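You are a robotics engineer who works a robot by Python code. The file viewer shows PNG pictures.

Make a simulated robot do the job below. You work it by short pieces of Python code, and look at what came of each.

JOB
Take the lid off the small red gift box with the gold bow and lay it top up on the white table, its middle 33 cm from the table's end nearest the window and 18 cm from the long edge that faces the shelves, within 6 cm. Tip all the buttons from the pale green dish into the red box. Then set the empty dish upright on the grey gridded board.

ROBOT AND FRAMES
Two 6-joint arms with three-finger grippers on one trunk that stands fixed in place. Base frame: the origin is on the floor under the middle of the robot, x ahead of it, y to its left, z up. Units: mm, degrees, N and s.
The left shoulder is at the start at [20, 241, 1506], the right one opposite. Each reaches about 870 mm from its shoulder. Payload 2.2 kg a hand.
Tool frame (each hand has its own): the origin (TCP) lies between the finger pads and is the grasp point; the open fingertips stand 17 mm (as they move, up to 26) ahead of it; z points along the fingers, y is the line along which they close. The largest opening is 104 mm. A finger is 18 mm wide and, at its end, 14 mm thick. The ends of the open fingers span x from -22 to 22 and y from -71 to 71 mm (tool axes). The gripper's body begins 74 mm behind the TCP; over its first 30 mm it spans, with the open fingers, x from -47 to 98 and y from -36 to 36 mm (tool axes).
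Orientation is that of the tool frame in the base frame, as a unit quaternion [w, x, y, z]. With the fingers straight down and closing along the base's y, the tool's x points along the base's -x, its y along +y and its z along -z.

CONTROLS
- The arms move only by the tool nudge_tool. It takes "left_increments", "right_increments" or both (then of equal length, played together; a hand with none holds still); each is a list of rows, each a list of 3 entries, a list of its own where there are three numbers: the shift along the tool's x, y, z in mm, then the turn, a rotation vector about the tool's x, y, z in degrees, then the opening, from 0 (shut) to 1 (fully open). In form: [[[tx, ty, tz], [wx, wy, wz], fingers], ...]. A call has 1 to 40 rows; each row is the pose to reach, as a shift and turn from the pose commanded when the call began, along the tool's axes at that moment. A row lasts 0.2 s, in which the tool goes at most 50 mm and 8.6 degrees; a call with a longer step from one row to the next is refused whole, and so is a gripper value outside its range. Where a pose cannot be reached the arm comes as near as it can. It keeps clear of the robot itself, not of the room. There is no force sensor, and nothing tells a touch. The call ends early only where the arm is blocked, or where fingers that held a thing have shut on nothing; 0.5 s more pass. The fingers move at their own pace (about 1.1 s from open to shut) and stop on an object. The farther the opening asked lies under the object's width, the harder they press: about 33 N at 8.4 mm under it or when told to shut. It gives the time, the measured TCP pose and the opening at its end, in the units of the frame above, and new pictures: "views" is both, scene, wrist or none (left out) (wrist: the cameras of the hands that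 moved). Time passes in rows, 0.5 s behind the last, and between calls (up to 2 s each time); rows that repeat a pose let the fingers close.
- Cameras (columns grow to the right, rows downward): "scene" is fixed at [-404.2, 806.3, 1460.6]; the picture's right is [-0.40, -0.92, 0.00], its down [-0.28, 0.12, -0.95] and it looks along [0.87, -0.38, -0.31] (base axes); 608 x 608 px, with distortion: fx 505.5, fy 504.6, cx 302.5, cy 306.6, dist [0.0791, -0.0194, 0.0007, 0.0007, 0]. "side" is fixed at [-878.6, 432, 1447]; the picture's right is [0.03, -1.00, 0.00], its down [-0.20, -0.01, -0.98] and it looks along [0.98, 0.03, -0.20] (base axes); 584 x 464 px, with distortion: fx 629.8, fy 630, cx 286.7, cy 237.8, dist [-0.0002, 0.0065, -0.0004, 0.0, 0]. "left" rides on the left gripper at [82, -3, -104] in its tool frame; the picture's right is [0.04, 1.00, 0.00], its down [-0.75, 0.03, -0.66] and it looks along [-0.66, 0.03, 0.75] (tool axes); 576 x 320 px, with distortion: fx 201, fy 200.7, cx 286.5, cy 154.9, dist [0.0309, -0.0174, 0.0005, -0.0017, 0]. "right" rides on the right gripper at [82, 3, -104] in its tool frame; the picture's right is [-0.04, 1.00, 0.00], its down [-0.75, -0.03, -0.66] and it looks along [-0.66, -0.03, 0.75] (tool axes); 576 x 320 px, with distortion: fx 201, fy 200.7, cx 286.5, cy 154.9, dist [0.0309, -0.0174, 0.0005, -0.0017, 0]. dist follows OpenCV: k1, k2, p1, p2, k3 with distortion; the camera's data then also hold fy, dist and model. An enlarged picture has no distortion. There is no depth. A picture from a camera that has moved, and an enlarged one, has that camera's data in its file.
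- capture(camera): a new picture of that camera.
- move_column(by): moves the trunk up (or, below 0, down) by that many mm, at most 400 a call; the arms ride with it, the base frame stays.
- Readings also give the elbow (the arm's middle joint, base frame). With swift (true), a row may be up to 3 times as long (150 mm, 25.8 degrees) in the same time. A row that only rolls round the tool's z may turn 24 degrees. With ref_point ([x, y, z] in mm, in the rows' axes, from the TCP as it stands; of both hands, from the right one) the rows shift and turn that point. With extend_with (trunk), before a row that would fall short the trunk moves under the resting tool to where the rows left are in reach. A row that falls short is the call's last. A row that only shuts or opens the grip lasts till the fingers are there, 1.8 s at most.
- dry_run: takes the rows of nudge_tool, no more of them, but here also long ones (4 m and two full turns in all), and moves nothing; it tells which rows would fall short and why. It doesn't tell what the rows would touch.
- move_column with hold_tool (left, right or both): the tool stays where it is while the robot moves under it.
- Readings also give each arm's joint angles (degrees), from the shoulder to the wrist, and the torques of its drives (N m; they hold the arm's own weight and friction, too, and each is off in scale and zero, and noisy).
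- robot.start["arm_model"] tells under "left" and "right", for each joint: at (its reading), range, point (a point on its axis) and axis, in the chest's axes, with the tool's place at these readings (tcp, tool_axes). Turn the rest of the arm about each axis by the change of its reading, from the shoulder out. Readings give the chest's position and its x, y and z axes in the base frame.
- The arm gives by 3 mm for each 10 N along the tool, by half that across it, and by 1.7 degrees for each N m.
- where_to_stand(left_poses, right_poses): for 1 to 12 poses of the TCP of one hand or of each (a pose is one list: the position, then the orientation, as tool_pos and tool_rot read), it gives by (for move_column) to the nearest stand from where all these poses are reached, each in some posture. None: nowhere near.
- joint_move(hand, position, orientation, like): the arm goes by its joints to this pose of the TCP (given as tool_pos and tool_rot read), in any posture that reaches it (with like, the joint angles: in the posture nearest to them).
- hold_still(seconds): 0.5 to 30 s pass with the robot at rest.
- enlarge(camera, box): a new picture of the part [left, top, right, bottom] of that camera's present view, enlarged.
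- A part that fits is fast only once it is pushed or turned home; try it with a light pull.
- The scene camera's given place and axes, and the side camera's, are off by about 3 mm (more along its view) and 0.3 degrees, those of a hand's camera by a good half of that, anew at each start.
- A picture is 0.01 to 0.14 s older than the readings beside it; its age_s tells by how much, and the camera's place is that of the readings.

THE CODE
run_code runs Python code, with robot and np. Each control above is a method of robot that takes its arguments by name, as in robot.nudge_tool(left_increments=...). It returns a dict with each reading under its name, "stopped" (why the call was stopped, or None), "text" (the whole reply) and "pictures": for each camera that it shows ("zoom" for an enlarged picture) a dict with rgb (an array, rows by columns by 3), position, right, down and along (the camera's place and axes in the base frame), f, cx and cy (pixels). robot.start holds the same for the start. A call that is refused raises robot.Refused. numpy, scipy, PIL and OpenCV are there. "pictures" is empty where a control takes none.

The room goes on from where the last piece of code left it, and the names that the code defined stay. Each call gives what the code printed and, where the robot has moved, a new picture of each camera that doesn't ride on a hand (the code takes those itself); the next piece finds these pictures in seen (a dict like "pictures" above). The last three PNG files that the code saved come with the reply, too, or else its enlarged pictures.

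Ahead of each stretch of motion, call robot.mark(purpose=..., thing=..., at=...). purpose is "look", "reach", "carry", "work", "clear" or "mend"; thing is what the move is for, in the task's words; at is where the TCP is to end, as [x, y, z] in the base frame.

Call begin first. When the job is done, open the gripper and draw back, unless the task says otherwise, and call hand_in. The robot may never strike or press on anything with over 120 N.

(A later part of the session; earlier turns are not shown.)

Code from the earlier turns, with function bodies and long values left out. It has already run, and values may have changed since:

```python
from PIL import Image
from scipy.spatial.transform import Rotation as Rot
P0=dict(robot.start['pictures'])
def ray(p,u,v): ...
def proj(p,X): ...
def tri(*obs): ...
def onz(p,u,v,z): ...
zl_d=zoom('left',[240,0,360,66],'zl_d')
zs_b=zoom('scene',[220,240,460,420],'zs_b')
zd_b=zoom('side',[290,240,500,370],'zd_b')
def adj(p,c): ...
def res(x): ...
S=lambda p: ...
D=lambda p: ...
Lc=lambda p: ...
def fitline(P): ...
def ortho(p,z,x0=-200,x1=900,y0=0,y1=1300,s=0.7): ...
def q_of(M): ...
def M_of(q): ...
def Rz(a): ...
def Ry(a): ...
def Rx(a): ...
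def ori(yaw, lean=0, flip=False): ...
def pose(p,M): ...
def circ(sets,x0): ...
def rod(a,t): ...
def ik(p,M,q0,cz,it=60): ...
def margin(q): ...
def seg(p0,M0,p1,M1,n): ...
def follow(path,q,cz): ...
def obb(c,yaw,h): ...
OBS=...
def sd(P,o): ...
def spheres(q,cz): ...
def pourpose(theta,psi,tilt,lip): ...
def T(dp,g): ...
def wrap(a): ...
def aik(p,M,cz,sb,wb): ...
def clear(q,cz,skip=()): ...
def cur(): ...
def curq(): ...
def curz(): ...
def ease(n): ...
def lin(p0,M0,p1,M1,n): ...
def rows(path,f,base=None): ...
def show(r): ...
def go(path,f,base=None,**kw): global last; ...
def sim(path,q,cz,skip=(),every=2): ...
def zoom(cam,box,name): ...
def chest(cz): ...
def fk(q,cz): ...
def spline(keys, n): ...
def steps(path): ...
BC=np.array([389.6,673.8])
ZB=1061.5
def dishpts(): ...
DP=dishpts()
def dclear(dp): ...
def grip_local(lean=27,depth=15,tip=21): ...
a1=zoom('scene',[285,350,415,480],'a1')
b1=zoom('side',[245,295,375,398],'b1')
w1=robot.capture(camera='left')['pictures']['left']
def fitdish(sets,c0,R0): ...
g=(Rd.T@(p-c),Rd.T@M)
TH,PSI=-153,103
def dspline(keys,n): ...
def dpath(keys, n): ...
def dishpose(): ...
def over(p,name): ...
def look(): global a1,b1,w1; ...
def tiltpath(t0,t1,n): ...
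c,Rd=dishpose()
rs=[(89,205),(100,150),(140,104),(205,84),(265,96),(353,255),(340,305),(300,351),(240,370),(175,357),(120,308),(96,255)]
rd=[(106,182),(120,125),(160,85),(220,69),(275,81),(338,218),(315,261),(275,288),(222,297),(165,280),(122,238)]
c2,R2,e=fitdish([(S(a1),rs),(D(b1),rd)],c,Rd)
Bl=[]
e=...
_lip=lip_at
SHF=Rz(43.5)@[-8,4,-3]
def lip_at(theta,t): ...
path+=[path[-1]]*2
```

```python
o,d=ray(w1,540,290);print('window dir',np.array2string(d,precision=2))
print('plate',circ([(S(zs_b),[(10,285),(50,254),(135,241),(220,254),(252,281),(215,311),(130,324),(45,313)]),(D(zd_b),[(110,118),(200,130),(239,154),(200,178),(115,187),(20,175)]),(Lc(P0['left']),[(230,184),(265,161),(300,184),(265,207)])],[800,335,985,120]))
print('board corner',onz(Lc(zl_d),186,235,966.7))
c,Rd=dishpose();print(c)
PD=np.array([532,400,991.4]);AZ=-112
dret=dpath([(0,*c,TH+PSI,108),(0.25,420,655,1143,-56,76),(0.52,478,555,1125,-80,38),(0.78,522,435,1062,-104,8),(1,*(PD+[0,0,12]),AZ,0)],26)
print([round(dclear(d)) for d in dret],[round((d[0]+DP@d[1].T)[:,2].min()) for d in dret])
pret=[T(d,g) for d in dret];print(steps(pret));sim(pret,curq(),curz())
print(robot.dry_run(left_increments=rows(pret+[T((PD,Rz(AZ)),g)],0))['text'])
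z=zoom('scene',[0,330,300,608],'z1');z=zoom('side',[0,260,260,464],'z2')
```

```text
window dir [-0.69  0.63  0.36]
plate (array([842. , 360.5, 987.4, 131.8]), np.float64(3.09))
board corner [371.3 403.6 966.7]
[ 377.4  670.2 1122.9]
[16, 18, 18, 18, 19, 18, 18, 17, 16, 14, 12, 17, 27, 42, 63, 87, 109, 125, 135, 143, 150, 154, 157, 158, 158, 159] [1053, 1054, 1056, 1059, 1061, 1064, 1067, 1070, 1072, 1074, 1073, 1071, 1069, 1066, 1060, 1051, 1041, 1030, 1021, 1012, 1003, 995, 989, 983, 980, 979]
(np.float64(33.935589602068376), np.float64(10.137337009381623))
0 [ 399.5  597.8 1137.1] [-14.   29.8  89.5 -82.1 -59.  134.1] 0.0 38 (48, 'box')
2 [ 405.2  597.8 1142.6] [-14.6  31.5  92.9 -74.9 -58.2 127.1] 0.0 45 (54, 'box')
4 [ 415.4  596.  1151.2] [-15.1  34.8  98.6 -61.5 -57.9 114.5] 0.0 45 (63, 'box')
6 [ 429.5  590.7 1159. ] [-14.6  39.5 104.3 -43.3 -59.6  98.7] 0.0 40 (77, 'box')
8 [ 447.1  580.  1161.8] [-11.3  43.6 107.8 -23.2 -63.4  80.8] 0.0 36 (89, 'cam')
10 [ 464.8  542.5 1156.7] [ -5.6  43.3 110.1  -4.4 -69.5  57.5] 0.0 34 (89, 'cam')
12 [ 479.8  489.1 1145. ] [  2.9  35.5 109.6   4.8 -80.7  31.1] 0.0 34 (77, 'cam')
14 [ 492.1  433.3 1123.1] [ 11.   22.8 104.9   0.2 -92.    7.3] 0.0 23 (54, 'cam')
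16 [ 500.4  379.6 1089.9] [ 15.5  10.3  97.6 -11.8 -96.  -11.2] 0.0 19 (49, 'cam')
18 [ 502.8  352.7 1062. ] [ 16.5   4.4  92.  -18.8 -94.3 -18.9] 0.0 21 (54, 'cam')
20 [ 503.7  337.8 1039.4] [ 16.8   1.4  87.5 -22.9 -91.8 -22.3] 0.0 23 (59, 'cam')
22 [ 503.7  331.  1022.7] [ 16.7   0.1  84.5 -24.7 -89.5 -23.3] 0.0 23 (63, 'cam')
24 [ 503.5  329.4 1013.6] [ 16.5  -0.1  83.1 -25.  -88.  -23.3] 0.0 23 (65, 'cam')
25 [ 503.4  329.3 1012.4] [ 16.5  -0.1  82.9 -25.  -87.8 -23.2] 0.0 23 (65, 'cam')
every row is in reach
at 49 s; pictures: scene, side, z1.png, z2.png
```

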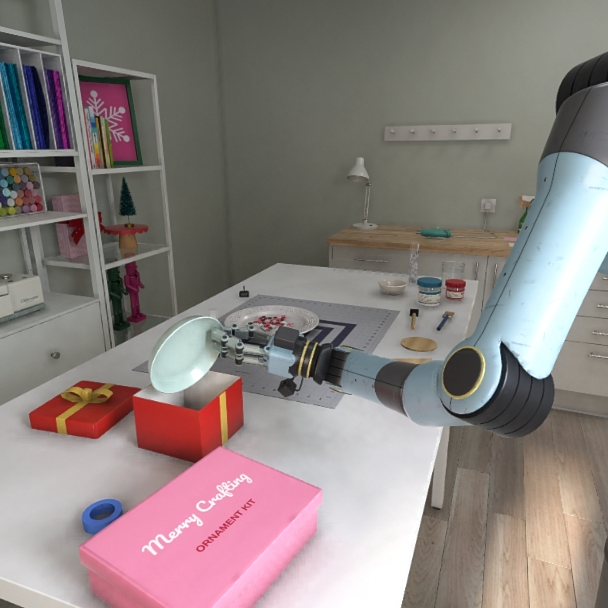

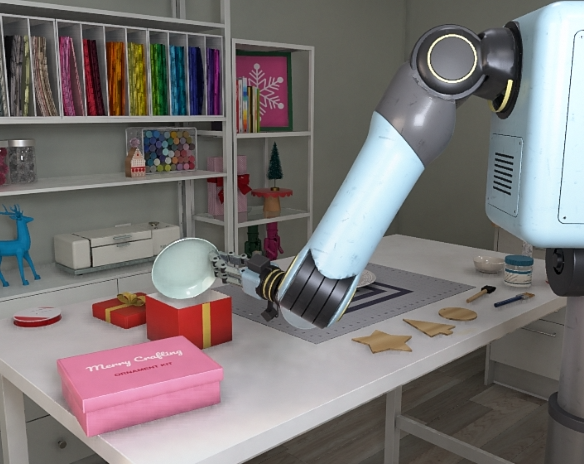

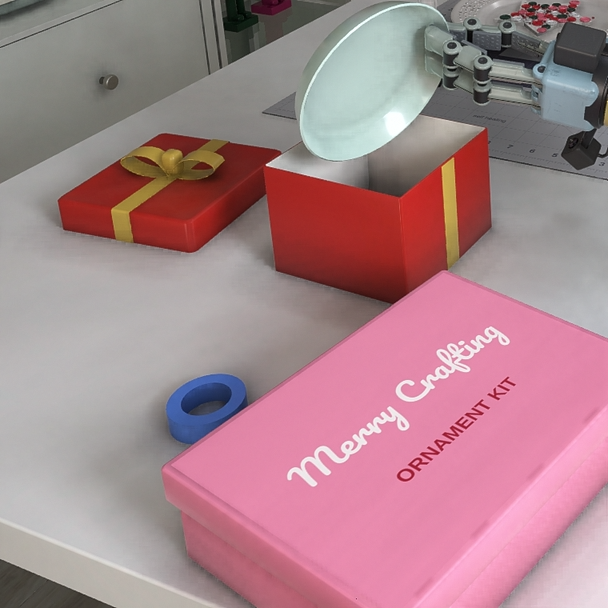

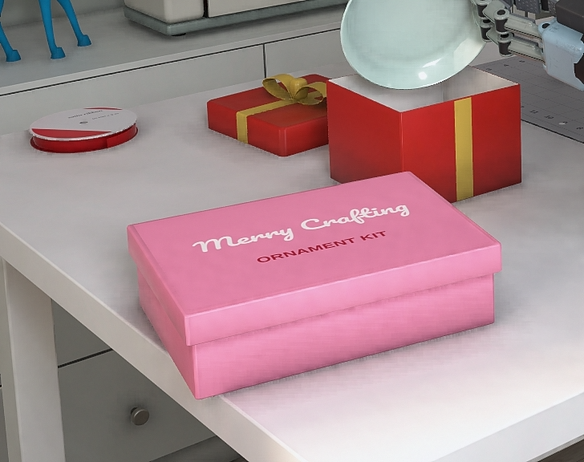

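```python
PD=np.array([545,402,991.4])
dret=dpath([(0,*c,TH+PSI,108),(0.23,420,655,1146,-57,76),(0.52,482,555,1129,-80,38),(0.79,533,437,1062,-104,8),(1,*(PD+[0,0,10]),AZ,0)],30)
pret=[T(d,g) for d in dret];print(steps(pret),min(dclear(d) for d in dret))
t=robot.dry_run(left_increments=rows(pret,0))['text'];print(t)
if t.startswith('every'):
    robot.mark(purpose='carry',thing='empty pale green dish',at=[float(a) for a in T((PD,Rz(AZ)),g)[0]])
    go(pret,0)
    u,v=proj(P0['scene'],PD)[0].astype(int).tolist();a1=zoom('scene',[u-55,v-60,u+55,v+50],'a1')
    u,v=proj(P0['side'],PD)[0].astype(int).tolist();b1=zoom('side',[u-50,v-45,u+50,v+34],'b1')
    w1=robot.capture(camera='left')['pictures']['left'];Image.fromarray(w1['rgb']).resize((1152,640),Image.LANCZOS).save('w.png')
```

```text
(np.float64(28.64633412937347), np.float64(7.999910841748534)) 15.763297941301003
every row is in reach
stopped None
time 55.0
left_tool_pos [518.0, 331.8, 1010.3]
left_tool_rot [0.053, 0.184, 0.954, 0.229]
left_gripper_width 8.5
left_joint angles [18.8, 0.2, 0.0, 79.3, -24.6, -86.5, -22.9]
left_joint torques [17.59, 1.51, 0.14, 8.53, -0.87, 0.27, 0.1]
chest position [0.9, 0.1, 1499.6]
right_tool_pos [507.9, -240.4, 1079.8]
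at 55 s; pictures: scene, side, a1.png, b1.png, w.png
```

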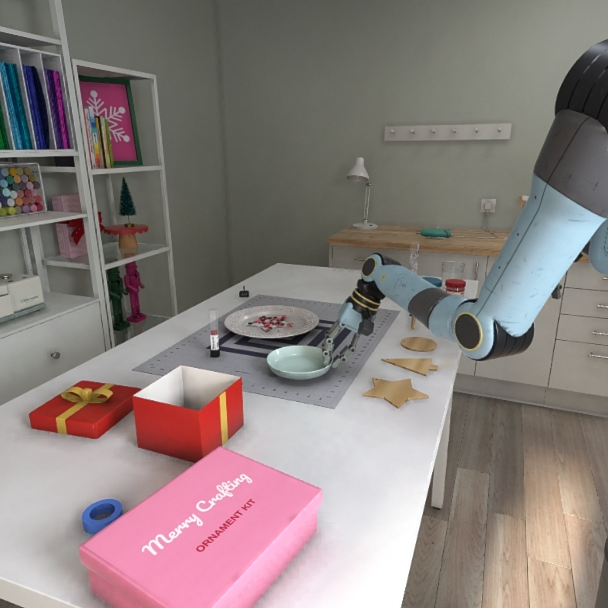

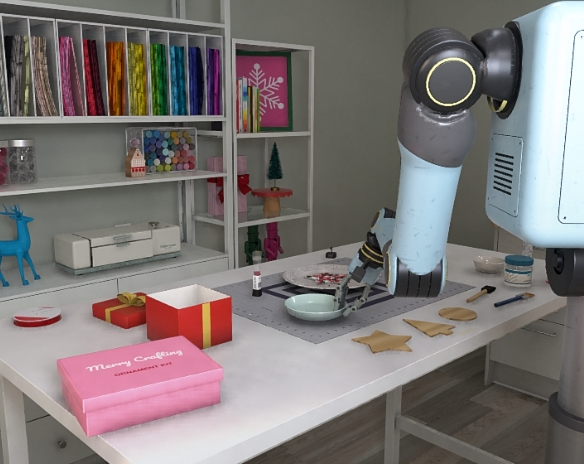

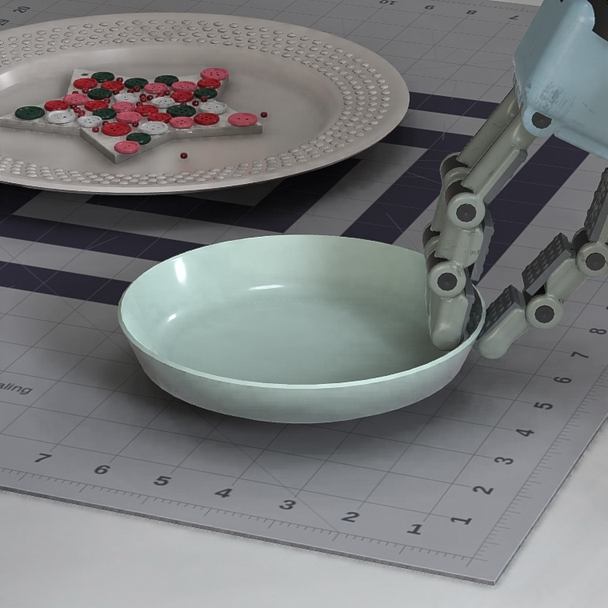

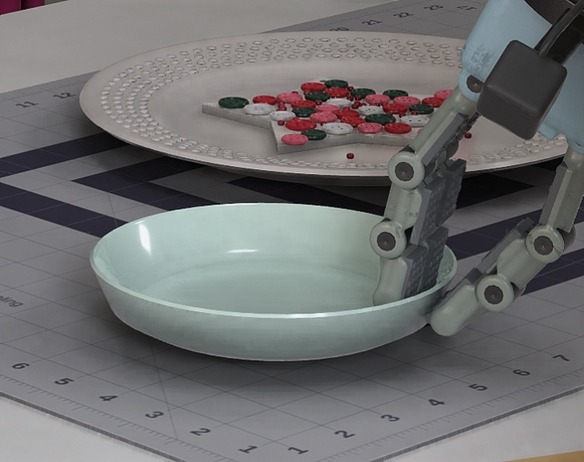

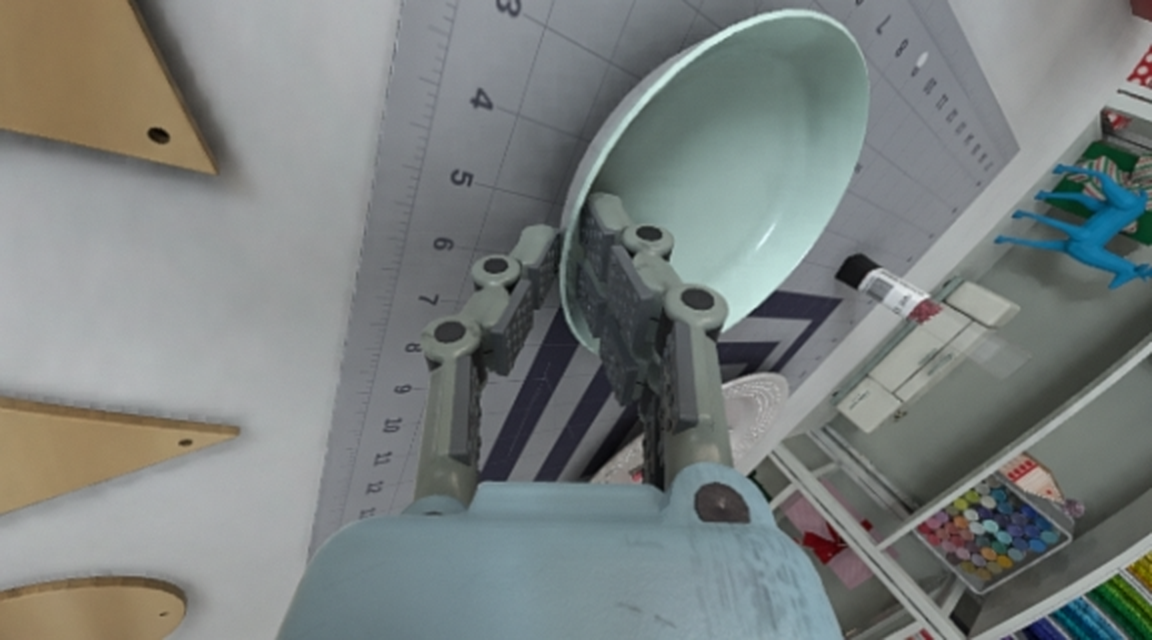

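```python
c,Rd=dishpose()
rs=[(117,314),(135,280),(180,254),(240,238),(300,234),(365,238),(420,253),(485,315),(465,347),(420,370),(360,385),(300,389),(235,384),(175,366),(133,340)]
rd=[(89,260),(108,234),(160,213),(220,204),(275,202),(335,207),(375,215),(457,262),(440,288),(390,307),(330,316),(270,318),(200,312),(140,297),(103,279)]
c2,R2,e=fitdish([(S(a1),rs),(D(b1),rd)],c,Rd);print(c,c2,np.array2string(R2[:,2],precision=3),e)
print('board z',tri((S(a1),287,505),(D(b1),155,415)),tri((S(a1),505,461),(D(b1),393,420)))
gap=c2[2]-24.7-966.7;print('gap',gap)
p,M=cur();pe=p-[0,0,float(np.clip(gap,8,10))]
robot.mark(purpose='carry',thing='empty pale green dish',at=[float(a) for a in pe])
go(lin(p,M,pe,M,4),0)
u,v=proj(P0['scene'],PD)[0].astype(int).tolist();a1=zoom('scene',[u-55,v-60,u+55,v+50],'a1')
u,v=proj(P0['side'],PD)[0].astype(int).tolist();b1=zoom('side',[u-50,v-45,u+50,v+34],'b1')
p,M=cur()
floor=np.array([np.r_[BC,966]+Rz(43.5)@[a*60,b*60,0] for a in(-1,1) for b in(-1,1)])
for pf in ([440,580,1240],[440,560,1260]):
  for hd,ln,roll in ((100,38,0),(85,40,-25),(75,40,-40),(80,45,-45)):
    Mf=ori(hd,ln,True)@Rz(roll);q=aik(np.array(pf,float),Mf,curz(),0,0)
    cam=dict(w1,position=pf+Mf@[82,-3,-104],right=Mf@[.04,1,0],down=Mf@[-.75,.03,-.66],along=Mf@[-.66,.03,.75])
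    print(pf,hd,ln,roll,q,round(np.degrees(Rot.from_matrix(M.T@Mf).magnitude())),Rz(43.5).T@(cam['position']-np.r_[BC,ZB]),proj(cam,floor).round().tolist())
```

```text
[ 546.8  402.3 1001.2] [547.8 402.2 999.4] [-0.013 -0.001  1.   ] 1.0931301891497327
board z (array([453.7, 448.2, 965.8]), [0.0, 0.0]) (array([453.7, 357.6, 965.3]), [0.2, 0.2])
gap 7.990871082977378
stopped None
time 56.1
left_tool_pos [516.4, 332.1, 1002.0]
left_tool_rot [0.054, 0.185, 0.954, 0.229]
left_gripper_width 8.5
left_joint angles [18.5, 0.2, 0.0, 78.3, -24.6, -85.3, -22.4]
left_joint torques [17.21, 1.38, 0.16, 8.96, -0.8, 0.12, 0.04]
chest position [1.0, 0.2, 1499.6]
right_tool_pos [507.9, -240.2, 1079.8]
[440, 580, 1240] 100 38 0 [  27.9   36.    92.9   -7.3 -120.4 -101.3] 66 [ -30.2 -100.6  310.9] [[258.0, 134.0], [225.0, 81.0], [309.0, 102.0], [277.0, 49.0]]
[440, 580, 1240] 85 40 -25 [  20.8   40.7  101.1   -0.4 -113.9  -82.4] 54 [-60.9 -82.  305.1] [[218.0, 128.0], [183.0, 65.0], [274.0, 102.0], [245.0, 41.0]]
[440, 580, 1240] 75 40 -40 [  15.9   46.2  105.6    8.1 -108.3  -69.4] 47 [-74.  -66.4 297.3] [[194.0, 114.0], [153.0, 40.0], [255.0, 90.0], [226.0, 22.0]]
[440, 580, 1240] 80 45 -45 [  17.1   40.9  104.7   -3.7 -109.8  -65. ] 40 [-91.1 -74.7 291.5] [[179.0, 116.0], [148.0, 37.0], [245.0, 101.0], [225.0, 33.0]]
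[440, 560, 1260] 100 38 0 [  29.7   33.9   95.8  -10.6 -124.7 -103.5] 66 [ -44.  -115.1  330.9] [[261.0, 125.0], [230.0, 74.0], [310.0, 95.0], [280.0, 43.0]]
[440, 560, 1260] 85 40 -25 [  23.2   38.3  104.1   -3.4 -118.5  -84.8] 54 [-74.7 -96.5 325.1] [[221.0, 119.0], [188.0, 58.0], [275.0, 94.0], [247.0, 36.0]]
[440, 560, 1260] 75 40 -40 [  18.6   43.7  108.6    5.6 -113.4  -71.4] 47 [-87.7 -80.9 317.3] [[197.0, 104.0], [158.0, 33.0], [255.0, 82.0], [227.0, 16.0]]
[440, 560, 1260] 80 45 -45 [  19.5   38.3  107.6   -6.8 -114.5  -67.9] 40 [-104.9  -89.2  311.5] [[183.0, 106.0], [155.0, 31.0], [246.0, 93.0], [227.0, 28.0]]
at 56 s; pictures: scene, side, a1.png, b1.png
```

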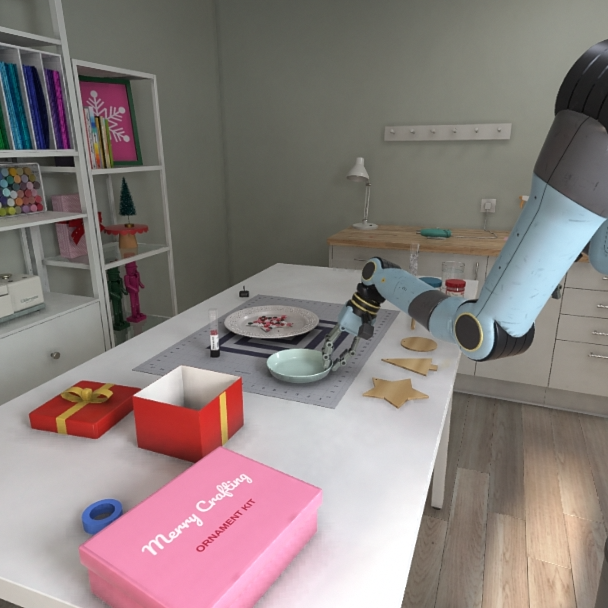

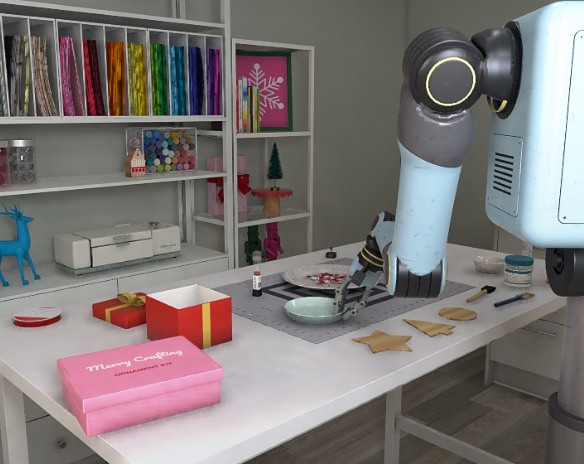

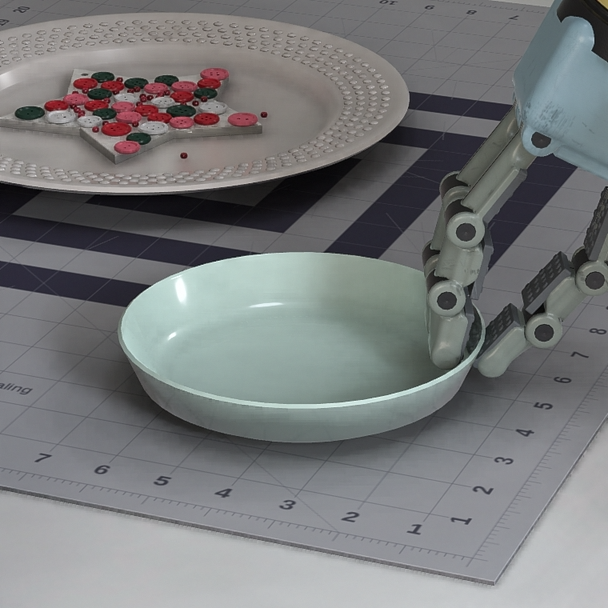

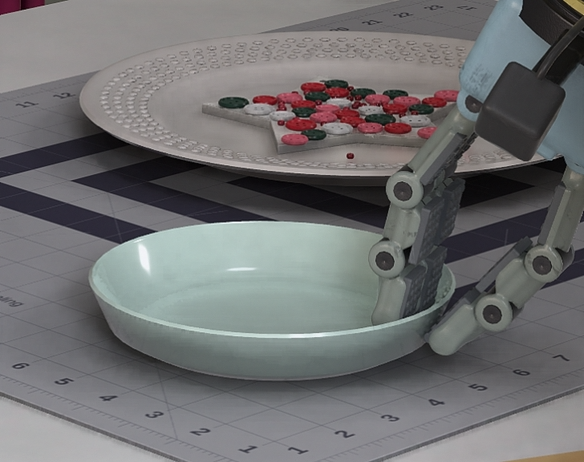

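```python
p,M=cur();p0=p-[0,0,1.0]
pf=np.array([455,580,1225.]);Mf=ori(75,40,True)@Rz(-40)
p1=p0-M[:,2]*32
ret=spline([(0,p0,M),(0.2,p1,M),(0.4,p1+[-8,15,70],M),(1,pf,Mf)],16)
path=[(p0,M),(p0,M)]+ret
f=[0,0.16]+[float(np.interp(r[0][2],[1070,1200],[0.16,1])) for r in ret]
print(steps(path));sim(path,curq(),curz(),every=3)
t=robot.dry_run(left_increments=rows(path,f))['text'];print(t)
if t.startswith('every'):
    robot.mark(purpose='clear',thing='empty pale green dish',at=[float(a) for a in pf])
    go(path,f)
    w1=robot.capture(camera='left')['pictures']['left'];Image.fromarray(w1['rgb']).resize((1152,640),Image.LANCZOS).save('w.png')
    u,v=proj(w1,np.r_[BC,966])[0].astype(int).tolist();c1=zoom('left',[u-70,max(0,v-55),u+70,v+55],'c1')
    u,v=proj(P0['scene'],PD)[0].astype(int).tolist();a1=zoom('scene',[u-100,v-110,u+100,v+90],'a1')
```

```text
(np.float64(42.1824408927218), np.float64(7.229153881453283))
0 [ 516.4  332.1 1001. ] [ 18.6   0.3  78.  -24.4 -85.  -22.3] 0.0 23 (69, 'cam')
3 [ 515.3  326.9 1003.9] [ 18.4  -0.4  78.8 -25.1 -85.6 -22.5] 0.0 23 (68, 'cam')
6 [ 509.3  319.3 1037.6] [ 17.8  -1.5  85.6 -26.2 -91.4 -25.1] 0.0 21 (61, 'cam')
9 [ 496.9  350.7 1126.3] [  20.2    2.4   98.2  -25.5 -105.4  -39.3] 0.0 10 (51, 'cam')
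12 [ 477.4  446.5 1189.2] [  21.5   17.6  104.1  -17.2 -112.6  -61.3] 0.0 2 (62, 'cam')
15 [ 459.6  552.2 1220.1] [  18.9   37.2  103.1   -0.5 -108.7  -70.2] 0.0 6 (75, 'cam')
17 [ 455.  580. 1225.] [  17.6   42.3  101.9    3.9 -106.   -71.8] 0.0 9 (77, 'cam')
every row is in reach
stopped None
time 60.3
left_tool_pos [455.8, 581.1, 1224.7]
left_tool_rot [-0.105, 0.504, 0.793, 0.325]
left_gripper_width 103.7
left_joint angles [17.8, 42.0, 0.0, 101.9, 3.6, -106.3, -71.9]
left_joint torques [14.97, 11.97, 0.09, 5.91, -1.0, 0.2, 0.13]
chest position [0.9, 0.1, 1499.6]
right_tool_pos [507.8, -240.4, 1079.9]
at 60 s; pictures: scene, side, w.png, c1.png, a1.png
```

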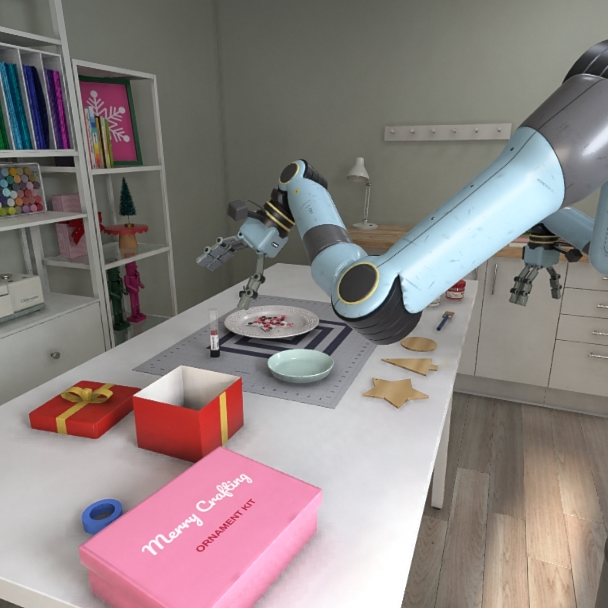

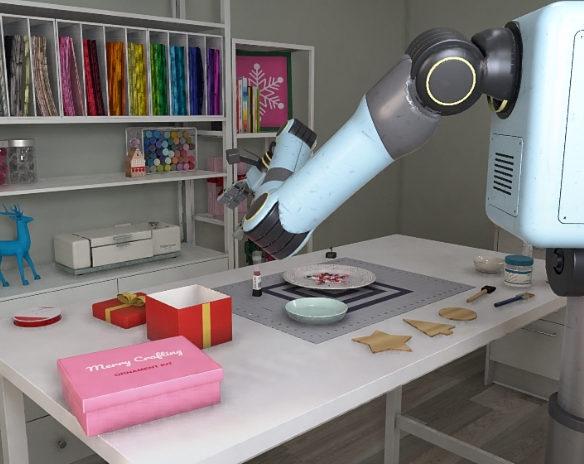

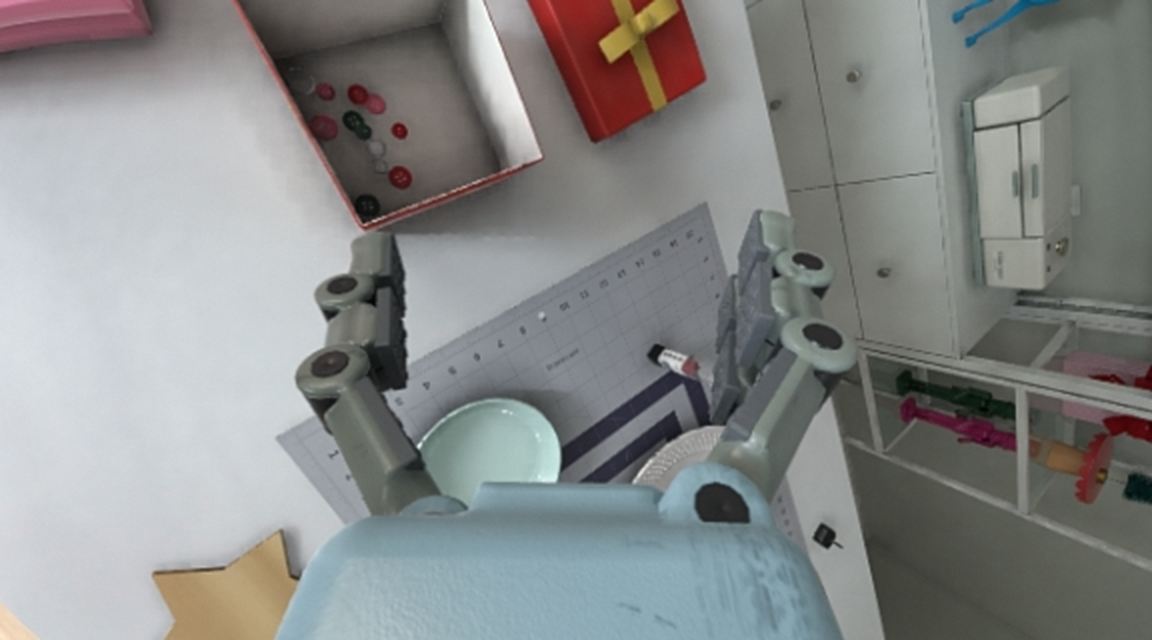

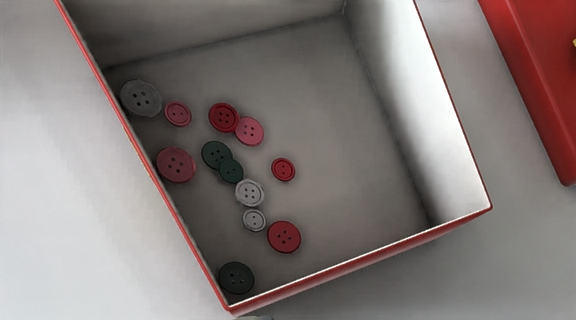

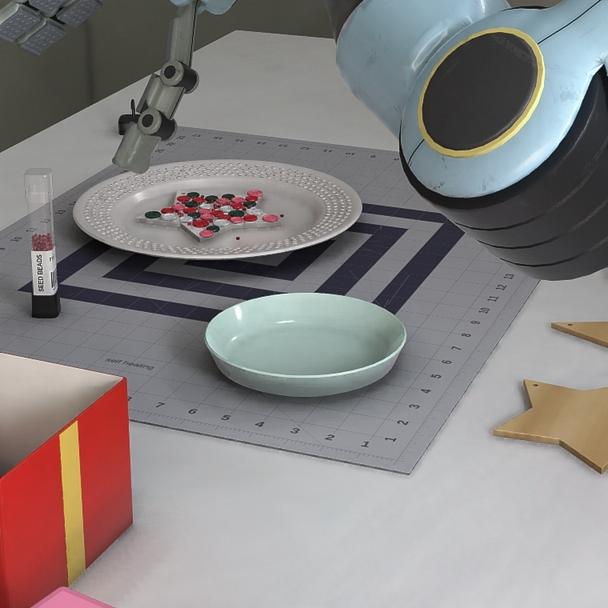

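Request:
hand_in()

```text
Handed in.
```

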